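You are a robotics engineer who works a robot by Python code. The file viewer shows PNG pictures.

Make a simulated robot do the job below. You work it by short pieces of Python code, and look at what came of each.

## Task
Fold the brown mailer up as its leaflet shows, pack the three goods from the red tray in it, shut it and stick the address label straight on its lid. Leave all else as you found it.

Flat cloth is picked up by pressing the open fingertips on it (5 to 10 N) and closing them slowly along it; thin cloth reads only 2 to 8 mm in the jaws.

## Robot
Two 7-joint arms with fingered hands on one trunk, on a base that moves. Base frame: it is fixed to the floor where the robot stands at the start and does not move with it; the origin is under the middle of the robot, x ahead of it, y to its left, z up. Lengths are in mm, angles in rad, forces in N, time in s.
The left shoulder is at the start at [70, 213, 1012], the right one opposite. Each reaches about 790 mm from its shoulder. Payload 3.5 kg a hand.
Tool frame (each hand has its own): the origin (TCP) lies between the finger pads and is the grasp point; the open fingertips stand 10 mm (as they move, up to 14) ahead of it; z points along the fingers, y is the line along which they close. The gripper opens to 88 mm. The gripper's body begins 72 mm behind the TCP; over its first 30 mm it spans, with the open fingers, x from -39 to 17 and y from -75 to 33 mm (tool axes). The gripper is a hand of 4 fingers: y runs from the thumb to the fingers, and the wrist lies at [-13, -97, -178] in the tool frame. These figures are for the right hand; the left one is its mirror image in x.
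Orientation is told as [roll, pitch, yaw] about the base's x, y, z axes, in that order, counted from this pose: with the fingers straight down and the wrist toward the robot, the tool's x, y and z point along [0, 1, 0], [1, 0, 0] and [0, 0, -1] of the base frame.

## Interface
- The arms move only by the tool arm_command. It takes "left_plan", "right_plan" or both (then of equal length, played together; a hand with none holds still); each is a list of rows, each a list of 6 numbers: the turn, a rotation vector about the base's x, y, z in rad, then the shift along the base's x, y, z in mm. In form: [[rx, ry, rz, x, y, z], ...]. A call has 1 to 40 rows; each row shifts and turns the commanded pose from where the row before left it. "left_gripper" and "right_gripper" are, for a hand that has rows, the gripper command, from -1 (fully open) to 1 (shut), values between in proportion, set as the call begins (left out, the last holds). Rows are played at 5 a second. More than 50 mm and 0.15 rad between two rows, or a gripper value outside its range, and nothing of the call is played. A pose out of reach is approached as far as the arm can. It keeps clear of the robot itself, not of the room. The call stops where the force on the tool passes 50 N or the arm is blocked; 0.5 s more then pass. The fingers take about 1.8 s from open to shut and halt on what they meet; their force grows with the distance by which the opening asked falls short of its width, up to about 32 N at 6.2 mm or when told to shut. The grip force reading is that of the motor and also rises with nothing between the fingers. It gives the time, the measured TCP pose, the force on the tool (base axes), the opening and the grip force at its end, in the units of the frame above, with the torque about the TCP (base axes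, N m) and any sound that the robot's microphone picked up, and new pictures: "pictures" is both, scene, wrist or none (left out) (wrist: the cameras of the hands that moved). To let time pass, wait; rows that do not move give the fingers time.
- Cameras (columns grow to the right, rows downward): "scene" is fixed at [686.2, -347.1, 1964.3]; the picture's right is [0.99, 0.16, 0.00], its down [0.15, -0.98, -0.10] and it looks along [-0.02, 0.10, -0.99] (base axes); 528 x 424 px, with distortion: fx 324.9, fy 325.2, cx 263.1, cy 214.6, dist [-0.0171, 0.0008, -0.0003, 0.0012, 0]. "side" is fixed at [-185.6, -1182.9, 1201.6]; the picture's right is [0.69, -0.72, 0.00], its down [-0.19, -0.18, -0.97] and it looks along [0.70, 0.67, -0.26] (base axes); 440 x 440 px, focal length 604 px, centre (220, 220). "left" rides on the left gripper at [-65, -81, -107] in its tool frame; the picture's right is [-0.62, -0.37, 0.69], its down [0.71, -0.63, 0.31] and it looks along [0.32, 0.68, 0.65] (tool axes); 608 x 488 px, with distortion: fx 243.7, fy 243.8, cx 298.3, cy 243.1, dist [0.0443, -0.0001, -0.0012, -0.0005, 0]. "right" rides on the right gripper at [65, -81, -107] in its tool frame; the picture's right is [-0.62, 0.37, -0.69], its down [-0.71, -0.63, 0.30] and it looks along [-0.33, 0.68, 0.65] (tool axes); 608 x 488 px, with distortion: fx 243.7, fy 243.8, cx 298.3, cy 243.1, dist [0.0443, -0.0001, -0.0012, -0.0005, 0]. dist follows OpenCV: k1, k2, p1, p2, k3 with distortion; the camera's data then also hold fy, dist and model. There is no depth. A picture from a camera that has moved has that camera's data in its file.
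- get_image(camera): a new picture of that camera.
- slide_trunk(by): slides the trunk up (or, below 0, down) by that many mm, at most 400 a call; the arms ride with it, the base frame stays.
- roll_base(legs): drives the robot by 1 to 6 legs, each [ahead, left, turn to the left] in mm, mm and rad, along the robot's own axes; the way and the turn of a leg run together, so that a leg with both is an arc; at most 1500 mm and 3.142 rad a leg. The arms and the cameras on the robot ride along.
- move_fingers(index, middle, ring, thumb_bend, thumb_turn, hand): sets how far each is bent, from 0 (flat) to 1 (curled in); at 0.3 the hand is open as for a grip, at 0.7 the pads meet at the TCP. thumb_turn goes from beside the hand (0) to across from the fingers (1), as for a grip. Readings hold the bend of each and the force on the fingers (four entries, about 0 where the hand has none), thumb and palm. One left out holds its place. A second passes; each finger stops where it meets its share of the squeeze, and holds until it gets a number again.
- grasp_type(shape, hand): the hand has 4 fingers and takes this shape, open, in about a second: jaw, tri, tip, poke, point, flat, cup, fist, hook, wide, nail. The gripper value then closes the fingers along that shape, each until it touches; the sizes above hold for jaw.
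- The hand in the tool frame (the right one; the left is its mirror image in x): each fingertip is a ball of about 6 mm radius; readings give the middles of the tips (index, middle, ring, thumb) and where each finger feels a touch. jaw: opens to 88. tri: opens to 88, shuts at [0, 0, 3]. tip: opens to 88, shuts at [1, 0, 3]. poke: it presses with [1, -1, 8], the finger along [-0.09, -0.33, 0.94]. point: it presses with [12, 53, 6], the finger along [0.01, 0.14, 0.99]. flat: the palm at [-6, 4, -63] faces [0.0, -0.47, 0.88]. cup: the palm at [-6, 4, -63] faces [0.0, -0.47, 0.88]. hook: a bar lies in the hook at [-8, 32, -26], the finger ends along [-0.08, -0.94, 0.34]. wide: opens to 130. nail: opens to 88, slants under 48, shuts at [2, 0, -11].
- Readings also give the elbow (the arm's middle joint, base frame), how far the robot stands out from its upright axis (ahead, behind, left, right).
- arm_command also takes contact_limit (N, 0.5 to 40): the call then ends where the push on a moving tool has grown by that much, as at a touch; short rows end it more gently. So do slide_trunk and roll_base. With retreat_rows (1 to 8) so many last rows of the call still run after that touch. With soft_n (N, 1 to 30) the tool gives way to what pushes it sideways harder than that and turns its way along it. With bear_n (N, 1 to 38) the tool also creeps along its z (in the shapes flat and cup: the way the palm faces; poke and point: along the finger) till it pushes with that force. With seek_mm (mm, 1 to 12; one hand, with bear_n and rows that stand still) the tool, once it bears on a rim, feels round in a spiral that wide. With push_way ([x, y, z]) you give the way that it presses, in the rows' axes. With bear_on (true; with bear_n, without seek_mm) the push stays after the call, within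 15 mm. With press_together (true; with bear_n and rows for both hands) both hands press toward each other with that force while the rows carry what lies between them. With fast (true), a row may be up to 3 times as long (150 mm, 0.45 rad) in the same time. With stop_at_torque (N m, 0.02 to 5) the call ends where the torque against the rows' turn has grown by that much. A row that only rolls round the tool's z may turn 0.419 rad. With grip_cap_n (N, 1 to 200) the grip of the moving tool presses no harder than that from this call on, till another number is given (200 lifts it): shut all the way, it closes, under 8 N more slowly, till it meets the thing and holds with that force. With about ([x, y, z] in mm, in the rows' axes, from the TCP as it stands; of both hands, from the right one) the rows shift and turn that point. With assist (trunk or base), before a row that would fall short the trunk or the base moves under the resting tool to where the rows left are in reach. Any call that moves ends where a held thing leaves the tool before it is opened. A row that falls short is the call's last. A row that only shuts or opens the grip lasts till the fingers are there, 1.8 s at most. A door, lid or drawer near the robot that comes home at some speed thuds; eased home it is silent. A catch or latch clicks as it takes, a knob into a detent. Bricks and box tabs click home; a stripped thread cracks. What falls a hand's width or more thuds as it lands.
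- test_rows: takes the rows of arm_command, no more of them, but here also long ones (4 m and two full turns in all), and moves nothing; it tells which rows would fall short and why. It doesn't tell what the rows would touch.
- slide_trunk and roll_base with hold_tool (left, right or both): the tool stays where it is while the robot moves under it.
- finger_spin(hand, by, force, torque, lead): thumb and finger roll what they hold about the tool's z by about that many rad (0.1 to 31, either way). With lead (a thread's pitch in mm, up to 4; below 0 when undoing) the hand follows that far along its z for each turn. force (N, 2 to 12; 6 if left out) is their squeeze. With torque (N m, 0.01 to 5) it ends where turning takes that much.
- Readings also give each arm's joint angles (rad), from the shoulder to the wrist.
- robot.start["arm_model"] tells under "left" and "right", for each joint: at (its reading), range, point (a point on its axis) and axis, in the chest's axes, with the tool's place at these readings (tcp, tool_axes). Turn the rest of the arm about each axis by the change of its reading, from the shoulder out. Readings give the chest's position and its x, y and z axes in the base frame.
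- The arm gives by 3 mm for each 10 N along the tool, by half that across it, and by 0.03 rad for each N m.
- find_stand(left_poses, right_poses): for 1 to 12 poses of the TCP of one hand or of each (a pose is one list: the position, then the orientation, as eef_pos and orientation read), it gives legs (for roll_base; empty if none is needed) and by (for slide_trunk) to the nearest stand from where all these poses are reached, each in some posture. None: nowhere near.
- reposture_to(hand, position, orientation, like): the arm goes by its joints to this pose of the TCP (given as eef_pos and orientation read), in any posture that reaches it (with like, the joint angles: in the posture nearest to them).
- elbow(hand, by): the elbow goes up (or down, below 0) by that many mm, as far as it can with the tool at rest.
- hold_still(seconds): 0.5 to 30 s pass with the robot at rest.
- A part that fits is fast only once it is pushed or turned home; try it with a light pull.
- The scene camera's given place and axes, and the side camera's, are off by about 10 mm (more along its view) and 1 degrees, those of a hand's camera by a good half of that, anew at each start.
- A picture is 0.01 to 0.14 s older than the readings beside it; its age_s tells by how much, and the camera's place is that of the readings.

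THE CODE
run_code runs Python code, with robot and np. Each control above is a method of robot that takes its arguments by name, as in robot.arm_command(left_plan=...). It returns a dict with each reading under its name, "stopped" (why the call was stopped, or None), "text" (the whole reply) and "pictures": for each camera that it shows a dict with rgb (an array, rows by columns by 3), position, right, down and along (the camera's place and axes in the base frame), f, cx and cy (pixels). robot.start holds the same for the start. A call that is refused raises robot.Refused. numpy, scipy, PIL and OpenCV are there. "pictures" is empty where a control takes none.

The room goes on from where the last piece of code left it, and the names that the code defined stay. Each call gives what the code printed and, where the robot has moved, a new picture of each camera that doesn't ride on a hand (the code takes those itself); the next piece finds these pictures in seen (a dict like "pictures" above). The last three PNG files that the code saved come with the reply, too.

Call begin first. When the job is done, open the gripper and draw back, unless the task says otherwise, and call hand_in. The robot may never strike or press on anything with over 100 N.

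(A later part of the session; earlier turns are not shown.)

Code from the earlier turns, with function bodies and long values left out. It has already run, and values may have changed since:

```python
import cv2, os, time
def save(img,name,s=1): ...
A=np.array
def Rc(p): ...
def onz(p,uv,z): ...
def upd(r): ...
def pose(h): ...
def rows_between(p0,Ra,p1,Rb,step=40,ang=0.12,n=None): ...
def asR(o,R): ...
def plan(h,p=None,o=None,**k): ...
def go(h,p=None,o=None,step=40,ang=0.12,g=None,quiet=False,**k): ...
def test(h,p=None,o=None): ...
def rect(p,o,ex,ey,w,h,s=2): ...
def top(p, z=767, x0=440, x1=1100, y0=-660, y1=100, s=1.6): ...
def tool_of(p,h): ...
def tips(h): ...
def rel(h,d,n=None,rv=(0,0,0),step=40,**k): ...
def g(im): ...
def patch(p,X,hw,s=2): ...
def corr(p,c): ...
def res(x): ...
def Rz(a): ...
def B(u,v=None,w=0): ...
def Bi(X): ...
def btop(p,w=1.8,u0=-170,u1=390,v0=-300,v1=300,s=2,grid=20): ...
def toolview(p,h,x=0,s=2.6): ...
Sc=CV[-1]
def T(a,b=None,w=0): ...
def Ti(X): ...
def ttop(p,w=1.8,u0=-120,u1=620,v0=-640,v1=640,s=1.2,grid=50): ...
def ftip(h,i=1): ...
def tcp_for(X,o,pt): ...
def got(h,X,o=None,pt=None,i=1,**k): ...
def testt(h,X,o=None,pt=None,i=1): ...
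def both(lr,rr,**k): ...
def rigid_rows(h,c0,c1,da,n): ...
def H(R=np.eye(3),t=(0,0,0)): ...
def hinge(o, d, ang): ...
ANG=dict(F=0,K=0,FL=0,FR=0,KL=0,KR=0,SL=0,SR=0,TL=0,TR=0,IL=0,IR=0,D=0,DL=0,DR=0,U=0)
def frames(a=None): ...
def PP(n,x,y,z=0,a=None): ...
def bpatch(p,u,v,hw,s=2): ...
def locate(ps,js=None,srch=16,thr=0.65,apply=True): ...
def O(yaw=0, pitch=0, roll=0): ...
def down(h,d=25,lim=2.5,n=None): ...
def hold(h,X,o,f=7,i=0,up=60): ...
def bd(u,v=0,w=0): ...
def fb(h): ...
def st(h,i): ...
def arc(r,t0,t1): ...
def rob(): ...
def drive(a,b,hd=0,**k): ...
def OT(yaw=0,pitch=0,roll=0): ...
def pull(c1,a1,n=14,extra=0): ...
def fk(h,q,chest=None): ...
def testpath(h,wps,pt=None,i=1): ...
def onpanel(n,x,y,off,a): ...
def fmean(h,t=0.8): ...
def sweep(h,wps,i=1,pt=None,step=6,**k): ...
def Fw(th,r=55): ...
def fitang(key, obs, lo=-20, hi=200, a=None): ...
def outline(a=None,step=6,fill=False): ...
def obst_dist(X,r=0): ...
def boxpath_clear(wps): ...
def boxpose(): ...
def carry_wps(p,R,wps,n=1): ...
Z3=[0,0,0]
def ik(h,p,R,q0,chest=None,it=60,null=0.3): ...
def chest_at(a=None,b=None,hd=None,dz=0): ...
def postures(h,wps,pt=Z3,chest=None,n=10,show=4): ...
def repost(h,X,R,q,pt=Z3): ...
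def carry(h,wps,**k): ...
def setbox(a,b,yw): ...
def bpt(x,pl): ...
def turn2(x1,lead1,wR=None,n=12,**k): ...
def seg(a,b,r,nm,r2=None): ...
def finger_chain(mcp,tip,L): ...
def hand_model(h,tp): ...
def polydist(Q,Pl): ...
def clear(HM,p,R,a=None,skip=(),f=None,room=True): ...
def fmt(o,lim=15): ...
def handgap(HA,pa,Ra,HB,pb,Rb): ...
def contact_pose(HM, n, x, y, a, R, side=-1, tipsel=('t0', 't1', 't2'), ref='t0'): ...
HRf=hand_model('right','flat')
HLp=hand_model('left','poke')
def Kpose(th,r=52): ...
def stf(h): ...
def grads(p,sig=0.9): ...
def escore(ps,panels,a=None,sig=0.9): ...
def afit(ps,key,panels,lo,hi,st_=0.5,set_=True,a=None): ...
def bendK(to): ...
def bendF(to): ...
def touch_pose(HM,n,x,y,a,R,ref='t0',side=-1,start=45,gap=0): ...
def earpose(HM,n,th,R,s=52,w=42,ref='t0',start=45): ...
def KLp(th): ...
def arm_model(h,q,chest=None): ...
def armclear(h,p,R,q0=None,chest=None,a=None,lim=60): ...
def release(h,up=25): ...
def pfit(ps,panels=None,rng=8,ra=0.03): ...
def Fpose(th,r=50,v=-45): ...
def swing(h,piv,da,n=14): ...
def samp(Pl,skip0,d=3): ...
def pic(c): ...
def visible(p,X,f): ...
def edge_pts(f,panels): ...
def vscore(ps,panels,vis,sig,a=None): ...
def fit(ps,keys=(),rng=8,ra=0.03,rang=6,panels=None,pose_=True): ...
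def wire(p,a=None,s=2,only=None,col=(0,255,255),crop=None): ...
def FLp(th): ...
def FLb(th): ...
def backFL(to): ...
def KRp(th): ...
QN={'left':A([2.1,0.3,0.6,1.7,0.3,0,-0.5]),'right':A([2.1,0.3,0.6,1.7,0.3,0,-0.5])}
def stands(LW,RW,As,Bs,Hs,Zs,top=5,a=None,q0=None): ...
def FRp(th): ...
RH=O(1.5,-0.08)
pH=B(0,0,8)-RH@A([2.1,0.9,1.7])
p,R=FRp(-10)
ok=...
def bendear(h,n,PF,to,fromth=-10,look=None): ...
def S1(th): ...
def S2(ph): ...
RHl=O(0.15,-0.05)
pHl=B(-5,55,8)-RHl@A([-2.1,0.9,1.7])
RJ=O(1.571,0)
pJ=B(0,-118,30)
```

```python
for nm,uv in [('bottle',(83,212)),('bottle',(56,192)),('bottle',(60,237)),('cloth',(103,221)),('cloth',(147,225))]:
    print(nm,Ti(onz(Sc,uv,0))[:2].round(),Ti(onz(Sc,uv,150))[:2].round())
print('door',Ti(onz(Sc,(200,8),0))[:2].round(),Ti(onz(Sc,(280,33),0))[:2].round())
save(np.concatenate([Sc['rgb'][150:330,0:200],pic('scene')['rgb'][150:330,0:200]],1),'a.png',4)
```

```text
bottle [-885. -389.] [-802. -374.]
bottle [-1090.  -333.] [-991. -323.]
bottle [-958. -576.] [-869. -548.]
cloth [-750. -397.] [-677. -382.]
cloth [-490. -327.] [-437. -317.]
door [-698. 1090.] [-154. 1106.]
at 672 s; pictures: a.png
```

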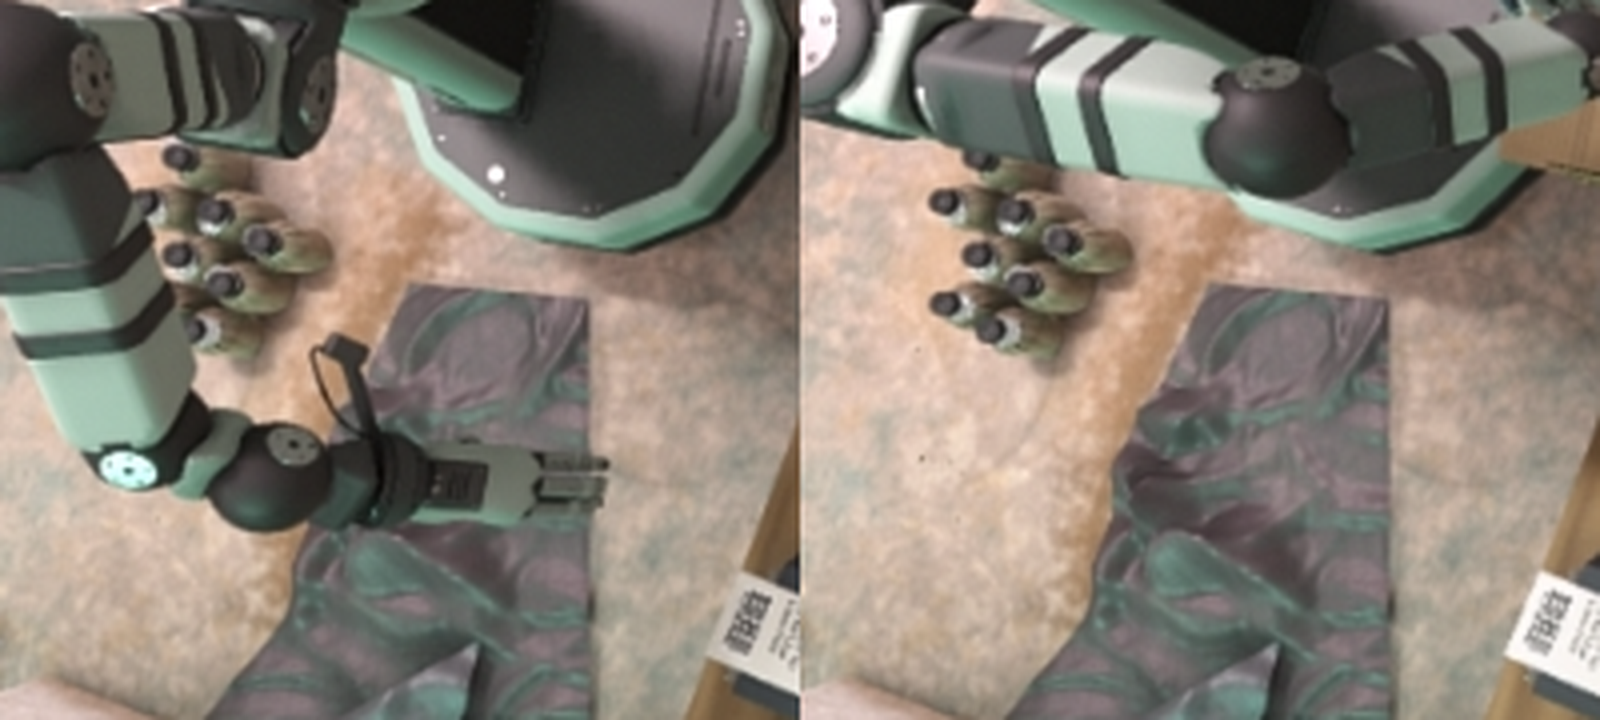

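```python
got('left',B(-200,-220,260),O(0.9,0),quiet=True)
release('right');got('right',B(-15,-100,170),O(1.5,-0.1),i=0,quiet=True);go('right',B(-15,-230,290),quiet=True)
go('right',T(-170,-170,300),OT(0.3,-0.1),quiet=True)
upd(robot.grasp_type(shape='poke',hand='left'));upd(robot.grasp_type(shape='flat',hand='right'))
go('left',T(-120,330,330),OT(-0.2,0),quiet=True)
drive(-560,100,-0.36);upd(robot.slide_trunk(by=-50))
p,R=KRp(-10)
ok=testpath('left',[(pHl+bd(-30,0,150),RHl),(pHl,RHl)],pt=Z3)&testpath('right',[(p+bd(30,-20,100),R),(p,R),KRp(60),KRp(122)],pt=Z3)
print(Ti(pose('left')[0]),Ti(pose('right')[0]))
```

```text
robot (array([-538.6,   95.2]), np.float64(-0.37)) None
left every row is in reach
right every row is in reach
[ 29.832 205.214 280.5  ] [-229.507 -225.112  250.4  ]
at 688 s; pictures: scene, side
```

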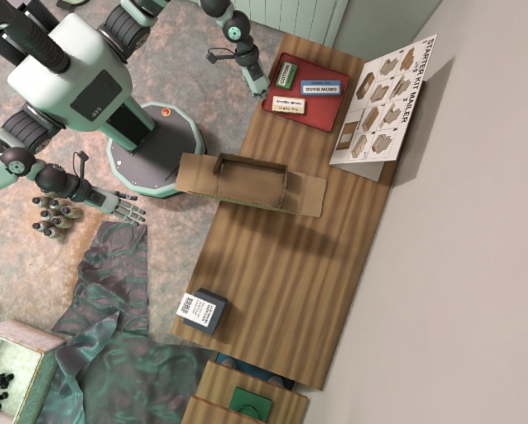

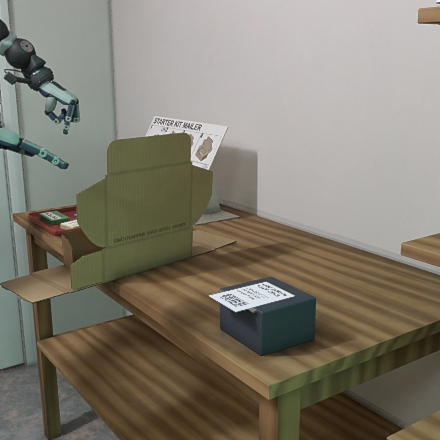

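```python
go('left',pHl+bd(-30,0,150),RHl,quiet=True)
p,R=KRp(-10);go('right',p+bd(30,-20,100),R,quiet=True)
ps=[pic('left'),pic('right')];fit(ps,['F','K','FR','KR','FL','KL'],rng=8,ra=0.02,rang=3)
hold('left',B(-5,55,2),RHl,f=22,up=100)
ps=[pic('left'),pic('right')];fit(ps,['F','K','FR','KR'],rng=4,ra=0.015,rang=3)
save(np.concatenate([wire(ps[0],s=1.4),wire(ps[1],s=1.4)],1),'b.png')
bendear('right','KR',KRp,123)
```

```text
shift [ 2.36   3.74  -0.003] pose [80.804 -3.57  -1.408] {'F': 90.7, 'K': 86.2, 'FR': 78.6, 'KR': 2.7, 'FL': 81.4, 'KL': 80.4} score 154.0
left holds [-4.994 57.142 10.564] [-0.4, -2.3, 20.3] None
shift [ 1.1   -0.66  -0.009] pose [80.332 -4.762 -1.416] {'F': 89.2, 'K': 86.0, 'FR': 76.7, 'KR': 0.9} score 105.2
r F [1.5 0.3 0.5] ff [0.0, 0.0, 0.0, 0.1, 0.0, 0.0]
r F [ 0.8  0.  -0.4] ff [0.1, 0.8, 0.1, 0.0, 0.0, 0.0]
r F [-0.  -1.8 -0.3] ff [0.0, 1.1, 0.0, 0.1, 0.4, 0.0]
shift [0. 0. 0.] pose [80.332 -4.762 -1.416] {'KR': 103.6} score 43.1
shift [-0.15  -1.47   0.005] pose [78.856 -4.84  -1.411] {'KR': 84.0, 'K': 83.7} score 86.3
at 717 s; pictures: scene, side, b.png, a.png
```

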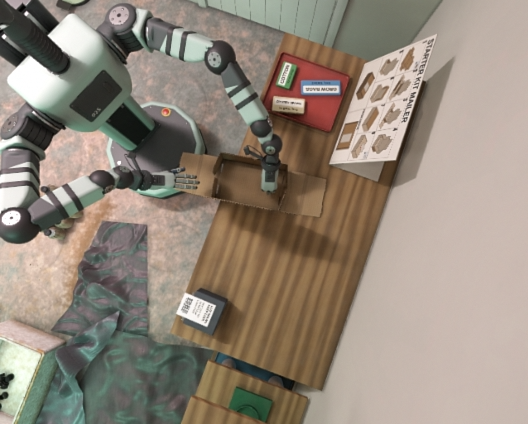

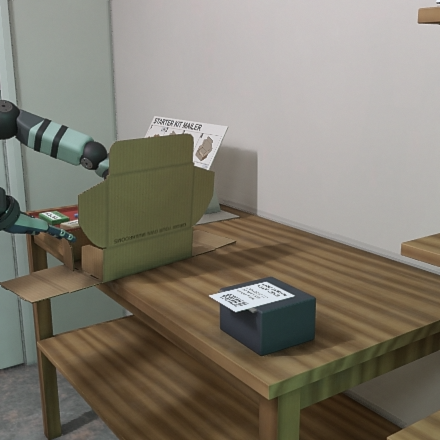

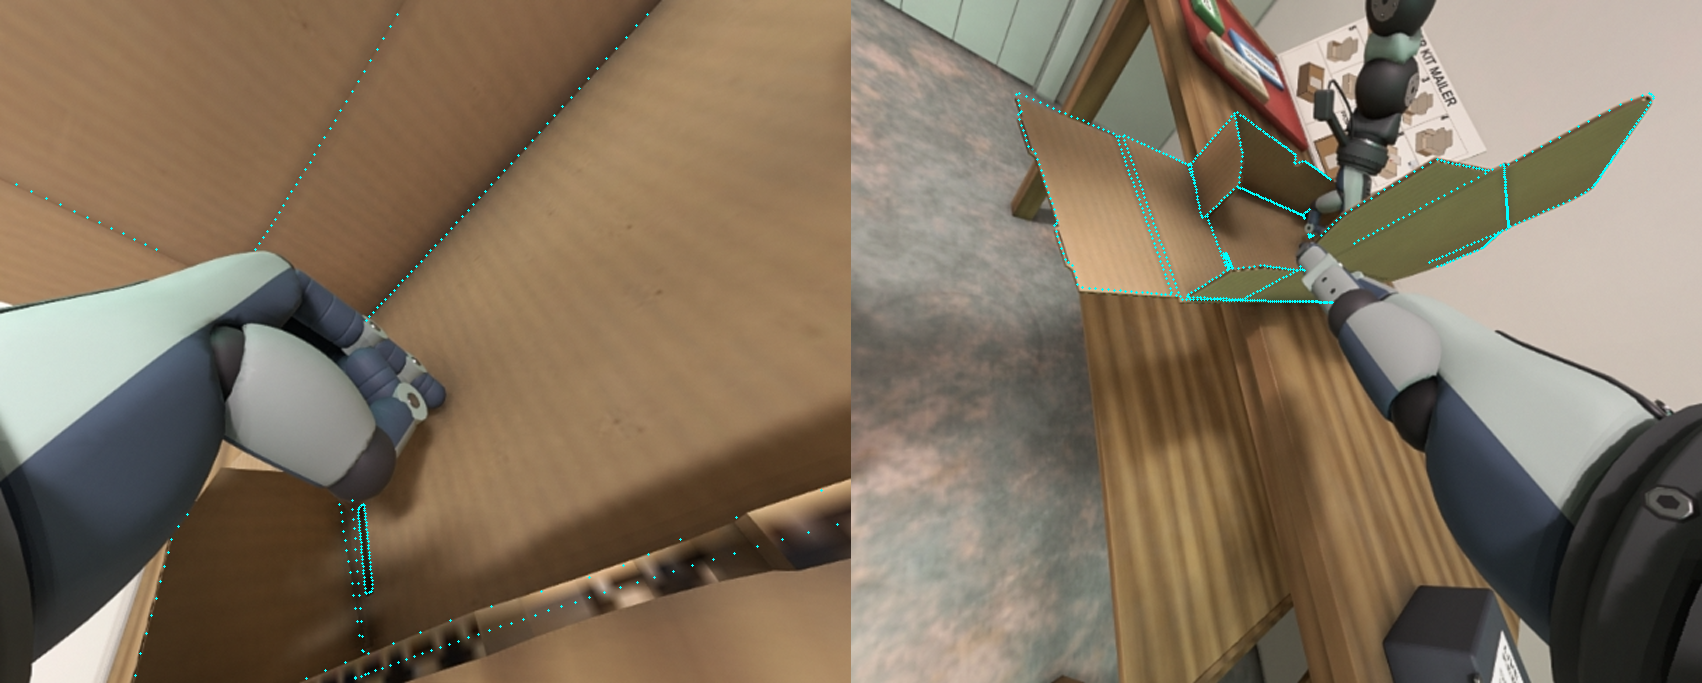

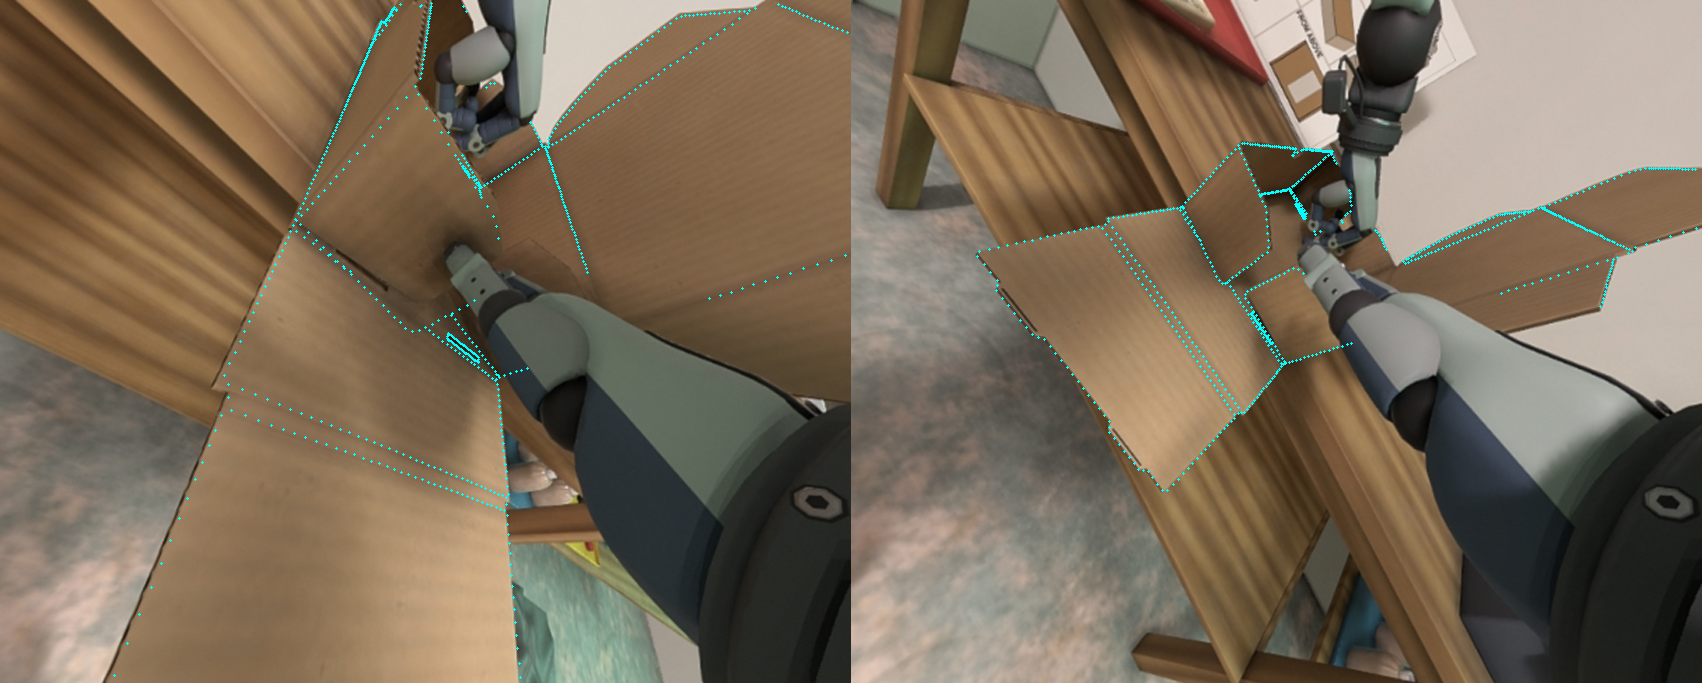

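```python
def PR(w): return (w[0],w[1])
p,R,_=S1(-8)
wps=[(pose('right')[0]+bd(110,-50,10),O(2.2,-0.3)),(p+bd(75,-10,60),R),(p+bd(75,-10,0),R),(p,R)]
print([fmt(clear(HRf,*w),25) for w in wps])
ok=testpath('right',wps+[PR(S1(t)) for t in(0,30,60,90)]+[PR(S2(t)) for t in(60,105)],pt=Z3)
if ok:
    sweep('right',wps,pt=Z3,step=25);stf('right')
    sweep('right',[PR(S1(t)) for t in(-3,0,5,10,15,22,30,38,45)],pt=Z3,step=7);fmean('right');stf('right');st('left',0)
    ANG.update(SR=45,TR=12,IR=12);ps=[pic('left'),pic('right'),pic('side')]
    save(np.concatenate([wire(ps[1],s=1.6),wire(ps[2],s=3.2,crop=(0,120,244,364))[:780]],1),'a.png')
```

```text
['', '', '', 'IR:19(f1)']
right every row is in reach
r F [-0.9  0.5  0. ] ff [0.2, 0.0, 0.0, 0.0, 0.1, 0.0]
r F [-0.2 -1.3 -0.7] ff [0.0, 0.0, 0.8, 0.1, 0.1, 0.0]
l tip [-9.3 56.9  9.7] F [ 5.4  1.1 22.1] ff [22.0, 0.0, 0.1, 0.0, 0.0, 0.0] touch [ 3.4 -1.1 -6.7] 
Traceback (most recent call last):
  File "code98", line 11, in <module>
    save(np.concatenate([wire(ps[1],s=1.6),wire(ps[2],s=3.2,crop=(0,120,244,364))[:780]],1),'a.png')
         ~~~~~~~~~~~~~~^^^^^^^^^^^^^^^^^^^^^^^^^^^^^^^^^^^^^^^^^^^^^^^^^^^^^^^^^^^^^^^^^^^^
ValueError: all the input array dimensions except for the concatenation axis must match exactly, but along dimension 0, the array at index 0 has size 781 and the array at index 1 has size 780
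at 729 s; pictures: scene, side
```

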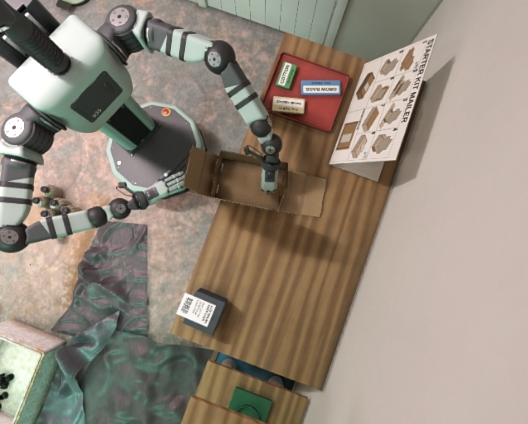

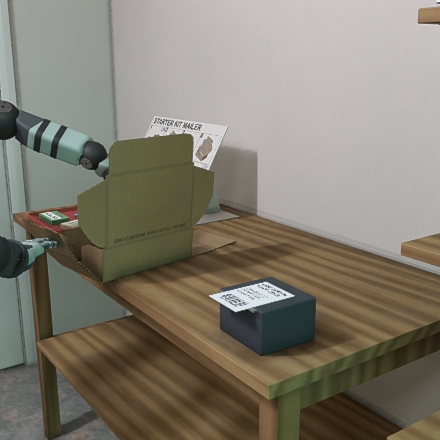

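```python
def cat(ims,ax=1):
    if ax==1:
        h=max(i.shape[0] for i in ims);return np.concatenate([np.pad(i,((0,h-i.shape[0]),(0,0),(0,0))) for i in ims],1)
    w=max(i.shape[1] for i in ims);return np.concatenate([np.pad(i,((0,0),(0,w-i.shape[1]),(0,0))) for i in ims],0)
fit(ps[1:],['SR','TR','IR'],pose_=False,rang=8,panels=['SR','IR'])
save(cat([wire(ps[1],s=1.6),wire(ps[2],s=5,crop=(0,160,160,320))]),'a.png')
```

```text
shift [0. 0. 0.] pose [78.856 -4.84  -1.411] {'SR': 32.7, 'TR': 12.1, 'IR': 15.4} score 17.2
at 729 s; pictures: a.png
```

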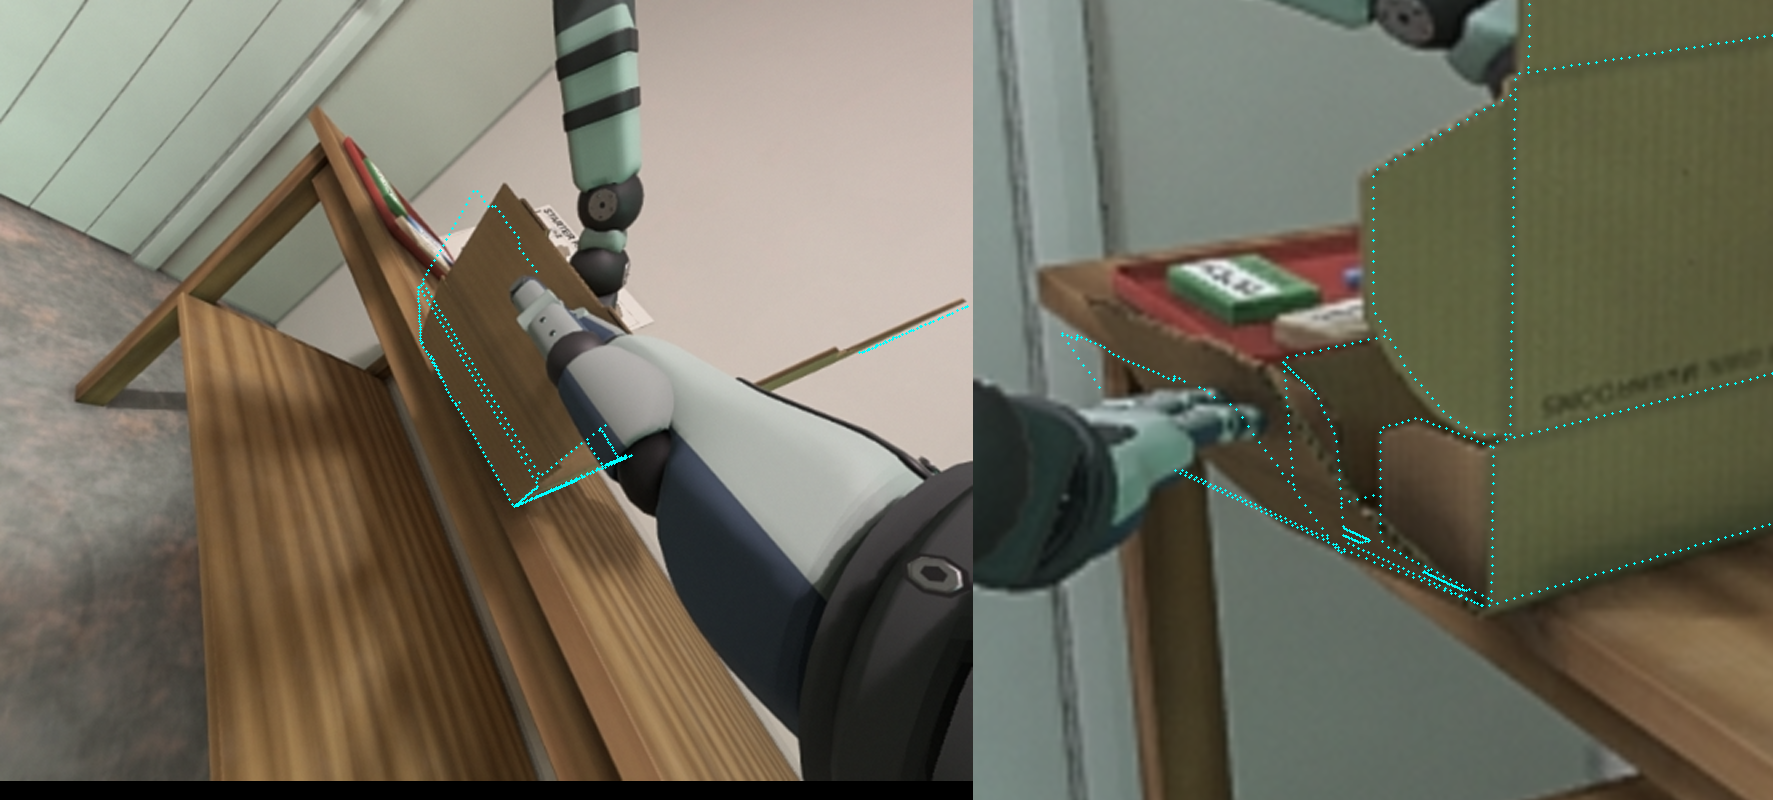

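```python
def sfit(ps,s,Sr,Pr,sig=1.3):
    best=[]
    f=frames();pn=['S'+s,'I'+s]
    for S_ in Sr:
        for ph in Pr:
            a={'S'+s:S_,'T'+s:ph/2,'I'+s:ph/2};f=frames(a);X,_=edge_pts(f,pn)
            vis=[visible(p,X,f) for p in ps];best.append((vscore(ps,pn,vis,sig,a),S_,ph))
    best.sort(reverse=True);_,S_,ph=best[0];ANG.update({'S'+s:S_,'T'+s:ph/2,'I'+s:ph/2});print('S',S_,'phi',ph,[tuple(np.round(b,1)) for b in best[:3]])
sfit(ps[1:],'R',np.arange(35,60,2.5),np.arange(0,40,4))
sweep('right',[PR(S1(t)) for t in(52,60,68,75,82,90)],pt=Z3,step=7);fmean('right');stf('right');st('left',0)
ps=[pic('left'),pic('right'),pic('side'),pic('scene')];ANG.update(FR=90,KR=90)
sfit(ps[1:3],'R',np.arange(75,97,2.5),np.arange(0,60,4))
save(cat([wire(ps[1],s=1.6),wire(ps[2],s=5,crop=(0,160,160,320))]),'a.png');save(wire(ps[3],s=6,crop=(170,120,350,260)),'b.png')
```

```text
S 47.5 phi 12 [(np.float64(19.1), np.float64(47.5), np.float64(12.0)), (np.float64(18.0), np.float64(45.0), np.float64(16.0)), (np.float64(17.9), np.float64(45.0), np.float64(28.0))]
r F [-0.8 -2.1 -1. ] ff [0.1, 1.6, 0.1, 0.0, 0.1, 0.0]
l tip [-7.5 56.6 10.5] F [ 5.5  2.5 21.9] ff [21.9, 0.0, 0.0, 0.0, 0.1, 0.0] touch [ 0.4 -2.  -6.6] 
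S 87.5 phi 20 [(np.float64(13.7), np.float64(87.5), np.float64(20.0)), (np.float64(13.7), np.float64(87.5), np.float64(24.0)), (np.float64(13.3), np.float64(85.0), np.float64(24.0))]
at 734 s; pictures: scene, side, a.png, b.png
```

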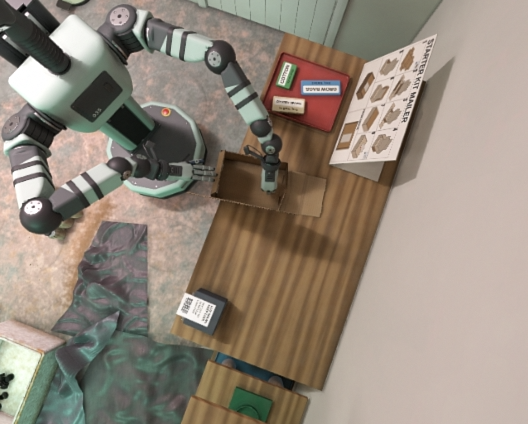

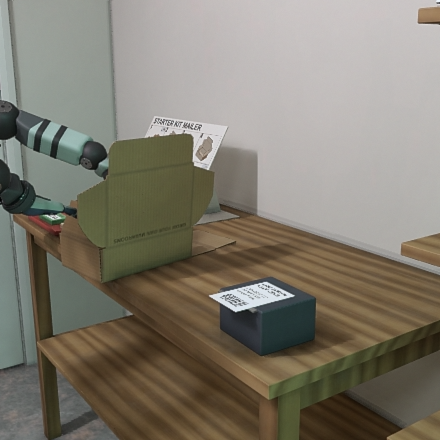

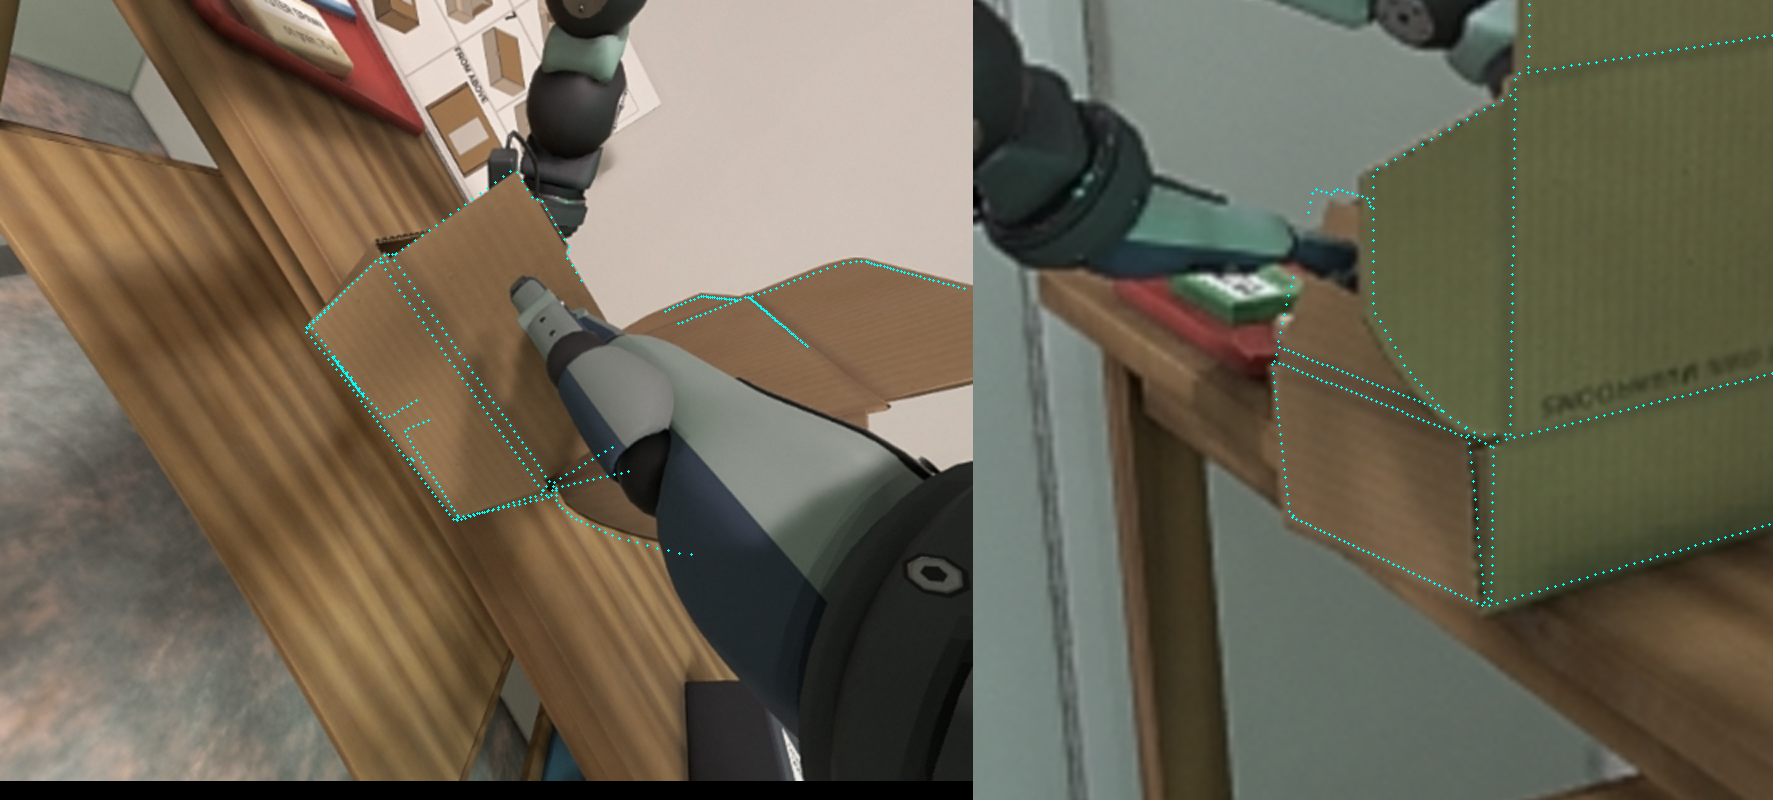

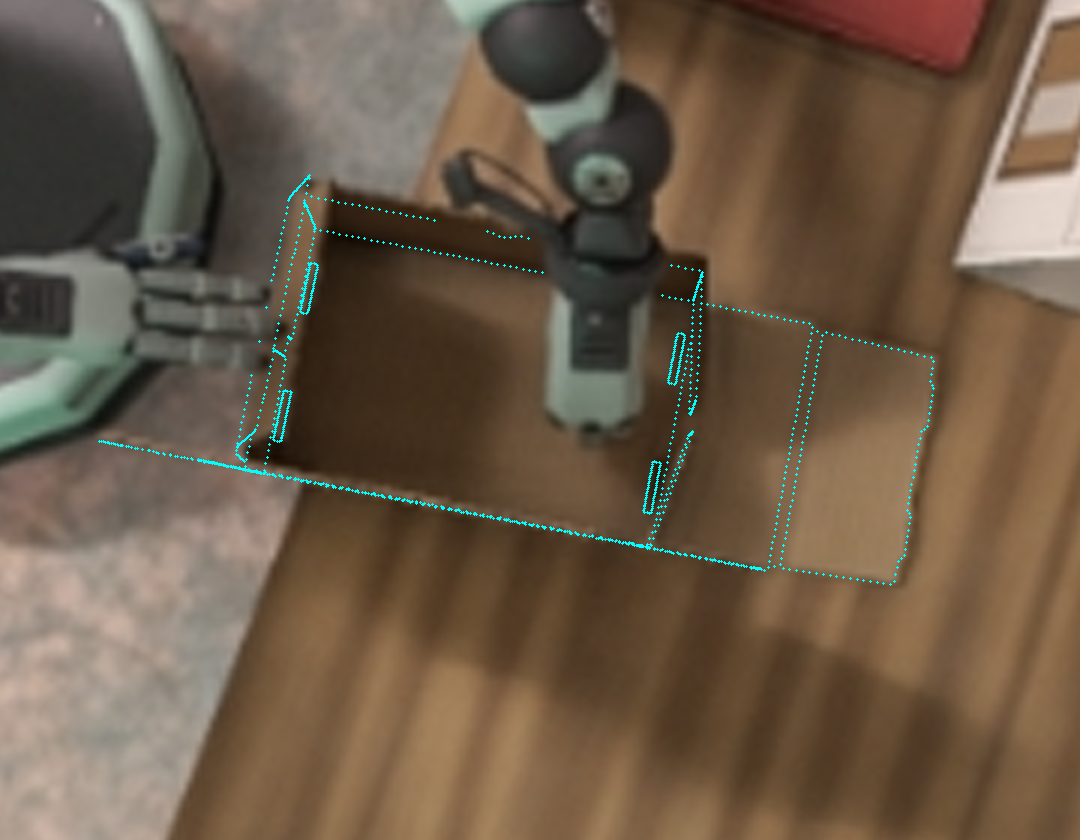

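```python
import inspect
print(ANG, boxpose())
pl=pic('left'); pr=pic('right'); ps_=pic('scene'); pd=pic('side')
```

```text
{'F': 89.19500000000001, 'K': 83.745, 'FL': 81.355, 'FR': 90, 'KL': 80.35499999999999, 'KR': 90, 'SL': 0, 'SR': np.float64(87.5), 'TL': 0, 'TR': np.float64(10.0), 'IL': 0, 'IR': np.float64(10.0), 'D': 0, 'DL': 0, 'DR': 0, 'U': 0} [78.856 -4.84  -1.411]
at 734 s; pictures: none, as the robot has not moved
```

```python
save(cat([wire(pl),wire(pr)]),'a.png')
save(cat([cv2.resize(pl['rgb'],None,fx=2,fy=2,interpolation=cv2.INTER_CUBIC),cv2.resize(pr['rgb'],None,fx=2,fy=2,interpolation=cv2.INTER_CUBIC)]),'b.png')
save(cat([wire(ps_,s=4,crop=(150,90,330,260)),wire(pd,s=3,crop=(100,100,400,326))]),'c.png')
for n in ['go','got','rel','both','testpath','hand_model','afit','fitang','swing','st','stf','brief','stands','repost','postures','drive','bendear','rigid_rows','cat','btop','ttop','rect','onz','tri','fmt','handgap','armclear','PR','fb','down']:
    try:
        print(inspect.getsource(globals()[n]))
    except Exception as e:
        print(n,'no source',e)
```

```text
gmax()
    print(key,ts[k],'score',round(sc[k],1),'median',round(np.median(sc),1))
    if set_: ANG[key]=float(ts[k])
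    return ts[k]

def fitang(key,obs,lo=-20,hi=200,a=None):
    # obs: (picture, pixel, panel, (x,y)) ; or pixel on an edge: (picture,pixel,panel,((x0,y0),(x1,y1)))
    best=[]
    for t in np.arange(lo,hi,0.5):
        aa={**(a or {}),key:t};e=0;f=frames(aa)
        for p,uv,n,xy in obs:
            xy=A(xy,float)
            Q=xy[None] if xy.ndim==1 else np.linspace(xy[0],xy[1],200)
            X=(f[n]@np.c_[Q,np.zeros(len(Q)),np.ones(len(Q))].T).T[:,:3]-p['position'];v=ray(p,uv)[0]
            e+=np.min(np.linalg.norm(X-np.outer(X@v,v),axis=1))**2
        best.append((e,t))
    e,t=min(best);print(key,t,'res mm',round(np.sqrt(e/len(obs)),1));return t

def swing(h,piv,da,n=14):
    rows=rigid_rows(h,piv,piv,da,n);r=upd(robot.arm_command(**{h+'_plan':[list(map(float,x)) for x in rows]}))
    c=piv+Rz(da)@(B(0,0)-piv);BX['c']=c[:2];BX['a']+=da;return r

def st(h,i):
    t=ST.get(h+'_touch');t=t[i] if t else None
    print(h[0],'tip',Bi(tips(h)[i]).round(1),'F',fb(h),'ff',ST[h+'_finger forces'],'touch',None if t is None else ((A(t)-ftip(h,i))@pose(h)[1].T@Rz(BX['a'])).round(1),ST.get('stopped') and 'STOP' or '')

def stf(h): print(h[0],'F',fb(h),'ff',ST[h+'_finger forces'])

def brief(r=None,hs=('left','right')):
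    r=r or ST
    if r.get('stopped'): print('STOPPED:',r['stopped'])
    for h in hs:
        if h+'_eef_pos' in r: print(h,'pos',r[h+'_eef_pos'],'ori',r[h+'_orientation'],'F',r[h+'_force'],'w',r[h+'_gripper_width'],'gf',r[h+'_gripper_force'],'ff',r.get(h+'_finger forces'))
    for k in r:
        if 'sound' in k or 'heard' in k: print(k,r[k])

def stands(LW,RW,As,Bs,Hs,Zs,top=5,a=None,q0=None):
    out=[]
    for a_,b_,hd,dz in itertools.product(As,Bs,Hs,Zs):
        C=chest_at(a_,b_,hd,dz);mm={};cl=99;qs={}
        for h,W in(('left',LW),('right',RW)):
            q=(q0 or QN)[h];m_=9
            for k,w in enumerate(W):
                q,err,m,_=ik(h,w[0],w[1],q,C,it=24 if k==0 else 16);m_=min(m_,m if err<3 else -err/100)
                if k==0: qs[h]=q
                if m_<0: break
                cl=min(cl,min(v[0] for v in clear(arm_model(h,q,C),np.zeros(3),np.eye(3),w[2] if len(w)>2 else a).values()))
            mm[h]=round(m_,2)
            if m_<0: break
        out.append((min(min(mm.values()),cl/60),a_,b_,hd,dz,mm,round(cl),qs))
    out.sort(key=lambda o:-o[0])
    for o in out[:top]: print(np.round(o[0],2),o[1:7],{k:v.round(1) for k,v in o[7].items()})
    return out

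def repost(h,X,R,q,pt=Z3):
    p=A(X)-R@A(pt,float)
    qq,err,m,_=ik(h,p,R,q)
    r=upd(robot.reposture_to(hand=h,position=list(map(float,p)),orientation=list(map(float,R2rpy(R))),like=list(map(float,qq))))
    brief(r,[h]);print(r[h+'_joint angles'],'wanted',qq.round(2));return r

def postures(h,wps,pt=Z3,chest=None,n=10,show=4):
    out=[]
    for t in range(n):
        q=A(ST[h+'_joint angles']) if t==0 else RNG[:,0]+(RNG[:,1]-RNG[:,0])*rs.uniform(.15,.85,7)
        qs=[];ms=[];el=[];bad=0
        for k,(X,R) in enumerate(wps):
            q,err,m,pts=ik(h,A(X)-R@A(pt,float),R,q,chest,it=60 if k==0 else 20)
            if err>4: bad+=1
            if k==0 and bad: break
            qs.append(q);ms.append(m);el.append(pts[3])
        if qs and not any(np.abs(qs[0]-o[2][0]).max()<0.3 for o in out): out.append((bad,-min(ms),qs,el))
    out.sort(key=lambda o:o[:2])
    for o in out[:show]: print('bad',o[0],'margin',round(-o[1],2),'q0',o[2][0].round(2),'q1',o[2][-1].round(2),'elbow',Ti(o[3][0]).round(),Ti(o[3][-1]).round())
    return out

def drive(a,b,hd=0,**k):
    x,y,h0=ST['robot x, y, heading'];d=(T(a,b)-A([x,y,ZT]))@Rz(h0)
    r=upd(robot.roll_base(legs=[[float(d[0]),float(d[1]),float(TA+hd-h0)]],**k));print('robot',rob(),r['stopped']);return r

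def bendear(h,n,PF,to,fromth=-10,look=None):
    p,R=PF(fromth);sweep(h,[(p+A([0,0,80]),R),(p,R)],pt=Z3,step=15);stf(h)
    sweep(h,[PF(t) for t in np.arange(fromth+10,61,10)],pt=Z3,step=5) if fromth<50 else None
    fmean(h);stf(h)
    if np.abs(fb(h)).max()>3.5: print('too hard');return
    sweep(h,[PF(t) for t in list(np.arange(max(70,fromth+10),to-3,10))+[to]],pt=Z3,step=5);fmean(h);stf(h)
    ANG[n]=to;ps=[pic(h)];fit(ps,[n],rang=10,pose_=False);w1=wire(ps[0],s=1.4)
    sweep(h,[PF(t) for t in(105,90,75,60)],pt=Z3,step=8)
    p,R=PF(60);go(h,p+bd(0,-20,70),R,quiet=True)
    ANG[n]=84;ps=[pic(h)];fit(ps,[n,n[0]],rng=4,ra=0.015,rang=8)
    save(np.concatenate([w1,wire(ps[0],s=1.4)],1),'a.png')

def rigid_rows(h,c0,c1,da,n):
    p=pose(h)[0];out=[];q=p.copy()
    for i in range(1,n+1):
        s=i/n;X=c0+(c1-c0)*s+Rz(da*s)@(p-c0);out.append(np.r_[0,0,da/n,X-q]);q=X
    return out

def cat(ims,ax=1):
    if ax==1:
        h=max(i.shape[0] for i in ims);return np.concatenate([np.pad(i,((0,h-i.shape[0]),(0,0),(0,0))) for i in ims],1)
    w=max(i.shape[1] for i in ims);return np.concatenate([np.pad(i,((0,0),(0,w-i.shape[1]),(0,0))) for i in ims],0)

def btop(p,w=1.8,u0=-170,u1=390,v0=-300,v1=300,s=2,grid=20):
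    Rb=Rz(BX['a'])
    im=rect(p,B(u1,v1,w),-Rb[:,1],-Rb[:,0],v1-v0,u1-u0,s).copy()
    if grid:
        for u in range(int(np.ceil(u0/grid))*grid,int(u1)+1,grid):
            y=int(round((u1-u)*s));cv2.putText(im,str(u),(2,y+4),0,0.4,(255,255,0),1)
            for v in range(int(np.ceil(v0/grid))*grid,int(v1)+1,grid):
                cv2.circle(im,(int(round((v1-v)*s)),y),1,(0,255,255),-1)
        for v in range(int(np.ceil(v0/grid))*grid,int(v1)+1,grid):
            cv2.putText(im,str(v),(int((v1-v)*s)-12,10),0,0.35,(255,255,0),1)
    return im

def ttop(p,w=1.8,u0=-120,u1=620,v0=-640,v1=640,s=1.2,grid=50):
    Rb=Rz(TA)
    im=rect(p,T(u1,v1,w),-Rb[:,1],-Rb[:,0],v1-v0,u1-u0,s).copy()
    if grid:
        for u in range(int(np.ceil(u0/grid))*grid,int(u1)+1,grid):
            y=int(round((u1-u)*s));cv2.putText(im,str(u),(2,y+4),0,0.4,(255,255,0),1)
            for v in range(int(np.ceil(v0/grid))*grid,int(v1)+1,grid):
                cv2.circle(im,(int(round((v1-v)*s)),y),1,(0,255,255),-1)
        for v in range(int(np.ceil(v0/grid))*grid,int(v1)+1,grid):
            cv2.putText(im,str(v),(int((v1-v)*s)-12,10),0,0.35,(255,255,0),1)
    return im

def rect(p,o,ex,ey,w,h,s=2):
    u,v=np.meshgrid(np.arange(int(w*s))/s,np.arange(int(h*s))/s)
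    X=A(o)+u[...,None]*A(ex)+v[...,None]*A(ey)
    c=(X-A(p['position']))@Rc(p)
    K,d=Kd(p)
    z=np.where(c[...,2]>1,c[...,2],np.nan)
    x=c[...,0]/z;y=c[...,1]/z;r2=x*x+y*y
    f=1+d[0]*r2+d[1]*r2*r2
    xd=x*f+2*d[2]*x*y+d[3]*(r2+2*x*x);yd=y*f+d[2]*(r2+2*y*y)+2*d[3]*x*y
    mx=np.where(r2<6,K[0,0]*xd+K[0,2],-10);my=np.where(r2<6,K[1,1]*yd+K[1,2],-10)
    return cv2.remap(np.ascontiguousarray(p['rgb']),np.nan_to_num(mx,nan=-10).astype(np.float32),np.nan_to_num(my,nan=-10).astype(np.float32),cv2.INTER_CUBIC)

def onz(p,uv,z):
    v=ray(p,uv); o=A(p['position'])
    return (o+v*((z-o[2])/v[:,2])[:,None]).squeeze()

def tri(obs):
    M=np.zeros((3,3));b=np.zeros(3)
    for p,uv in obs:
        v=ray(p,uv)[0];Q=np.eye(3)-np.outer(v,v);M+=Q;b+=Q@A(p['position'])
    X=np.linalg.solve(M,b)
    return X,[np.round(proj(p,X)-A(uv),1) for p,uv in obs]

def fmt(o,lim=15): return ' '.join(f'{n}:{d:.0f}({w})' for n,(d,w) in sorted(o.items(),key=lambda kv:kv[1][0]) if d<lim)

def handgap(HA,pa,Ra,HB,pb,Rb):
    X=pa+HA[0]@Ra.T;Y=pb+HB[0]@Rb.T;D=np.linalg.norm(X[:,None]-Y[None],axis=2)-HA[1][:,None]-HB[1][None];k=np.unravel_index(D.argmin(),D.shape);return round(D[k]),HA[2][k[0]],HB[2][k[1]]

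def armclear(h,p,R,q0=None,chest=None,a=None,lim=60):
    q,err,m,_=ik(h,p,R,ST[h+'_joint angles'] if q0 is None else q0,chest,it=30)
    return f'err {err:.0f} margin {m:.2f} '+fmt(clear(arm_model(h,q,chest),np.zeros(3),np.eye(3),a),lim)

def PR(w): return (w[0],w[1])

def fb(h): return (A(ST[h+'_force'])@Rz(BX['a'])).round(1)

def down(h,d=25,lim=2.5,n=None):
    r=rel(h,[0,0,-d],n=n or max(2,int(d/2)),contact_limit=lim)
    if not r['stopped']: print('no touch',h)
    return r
at 734 s; pictures: c.png
```

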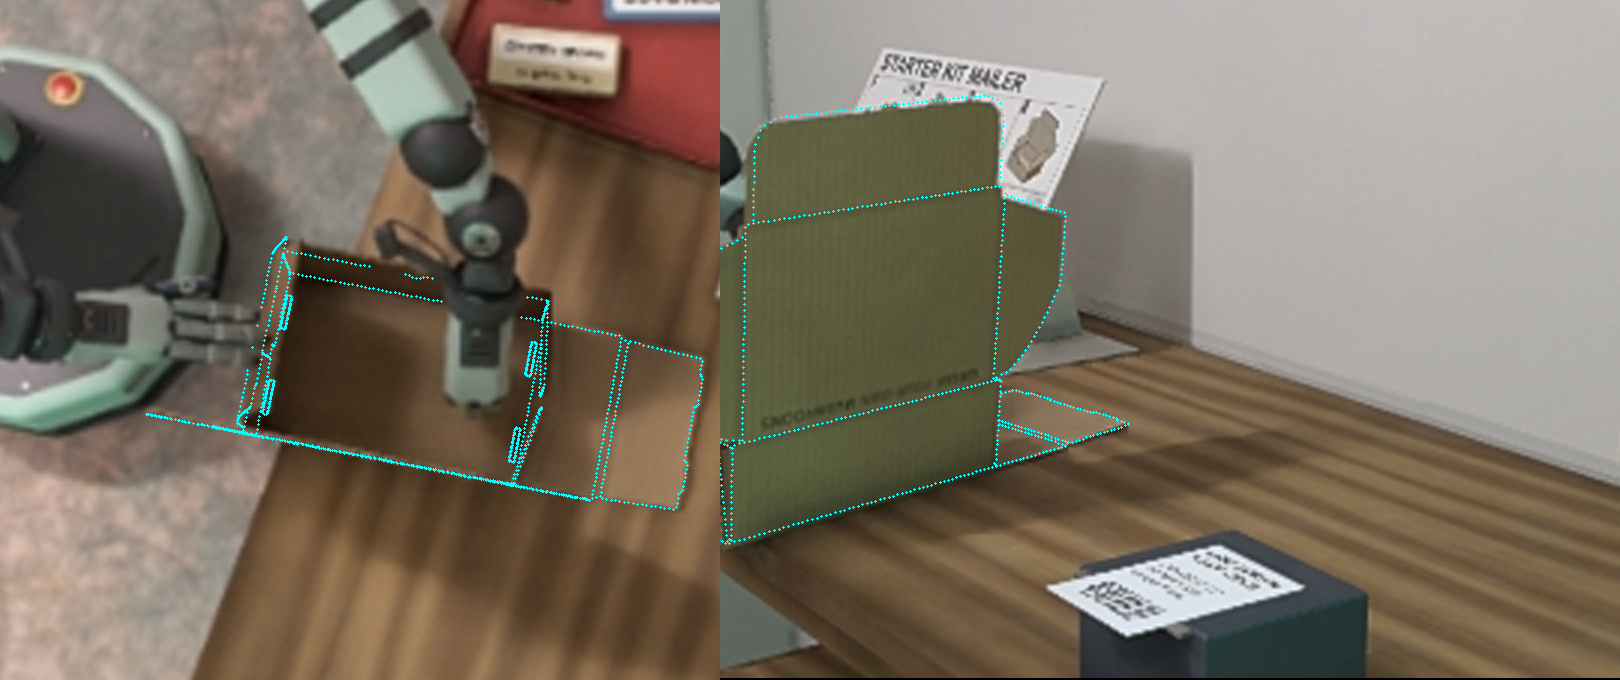

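```python
save(wire(pl),'a.png')
save(wire(pr),'b.png')
save(cv2.resize(pl['rgb'],None,fx=2,fy=2,interpolation=cv2.INTER_CUBIC),'c.png')
```

```text
at 734 s; pictures: a.png, b.png, c.png
```

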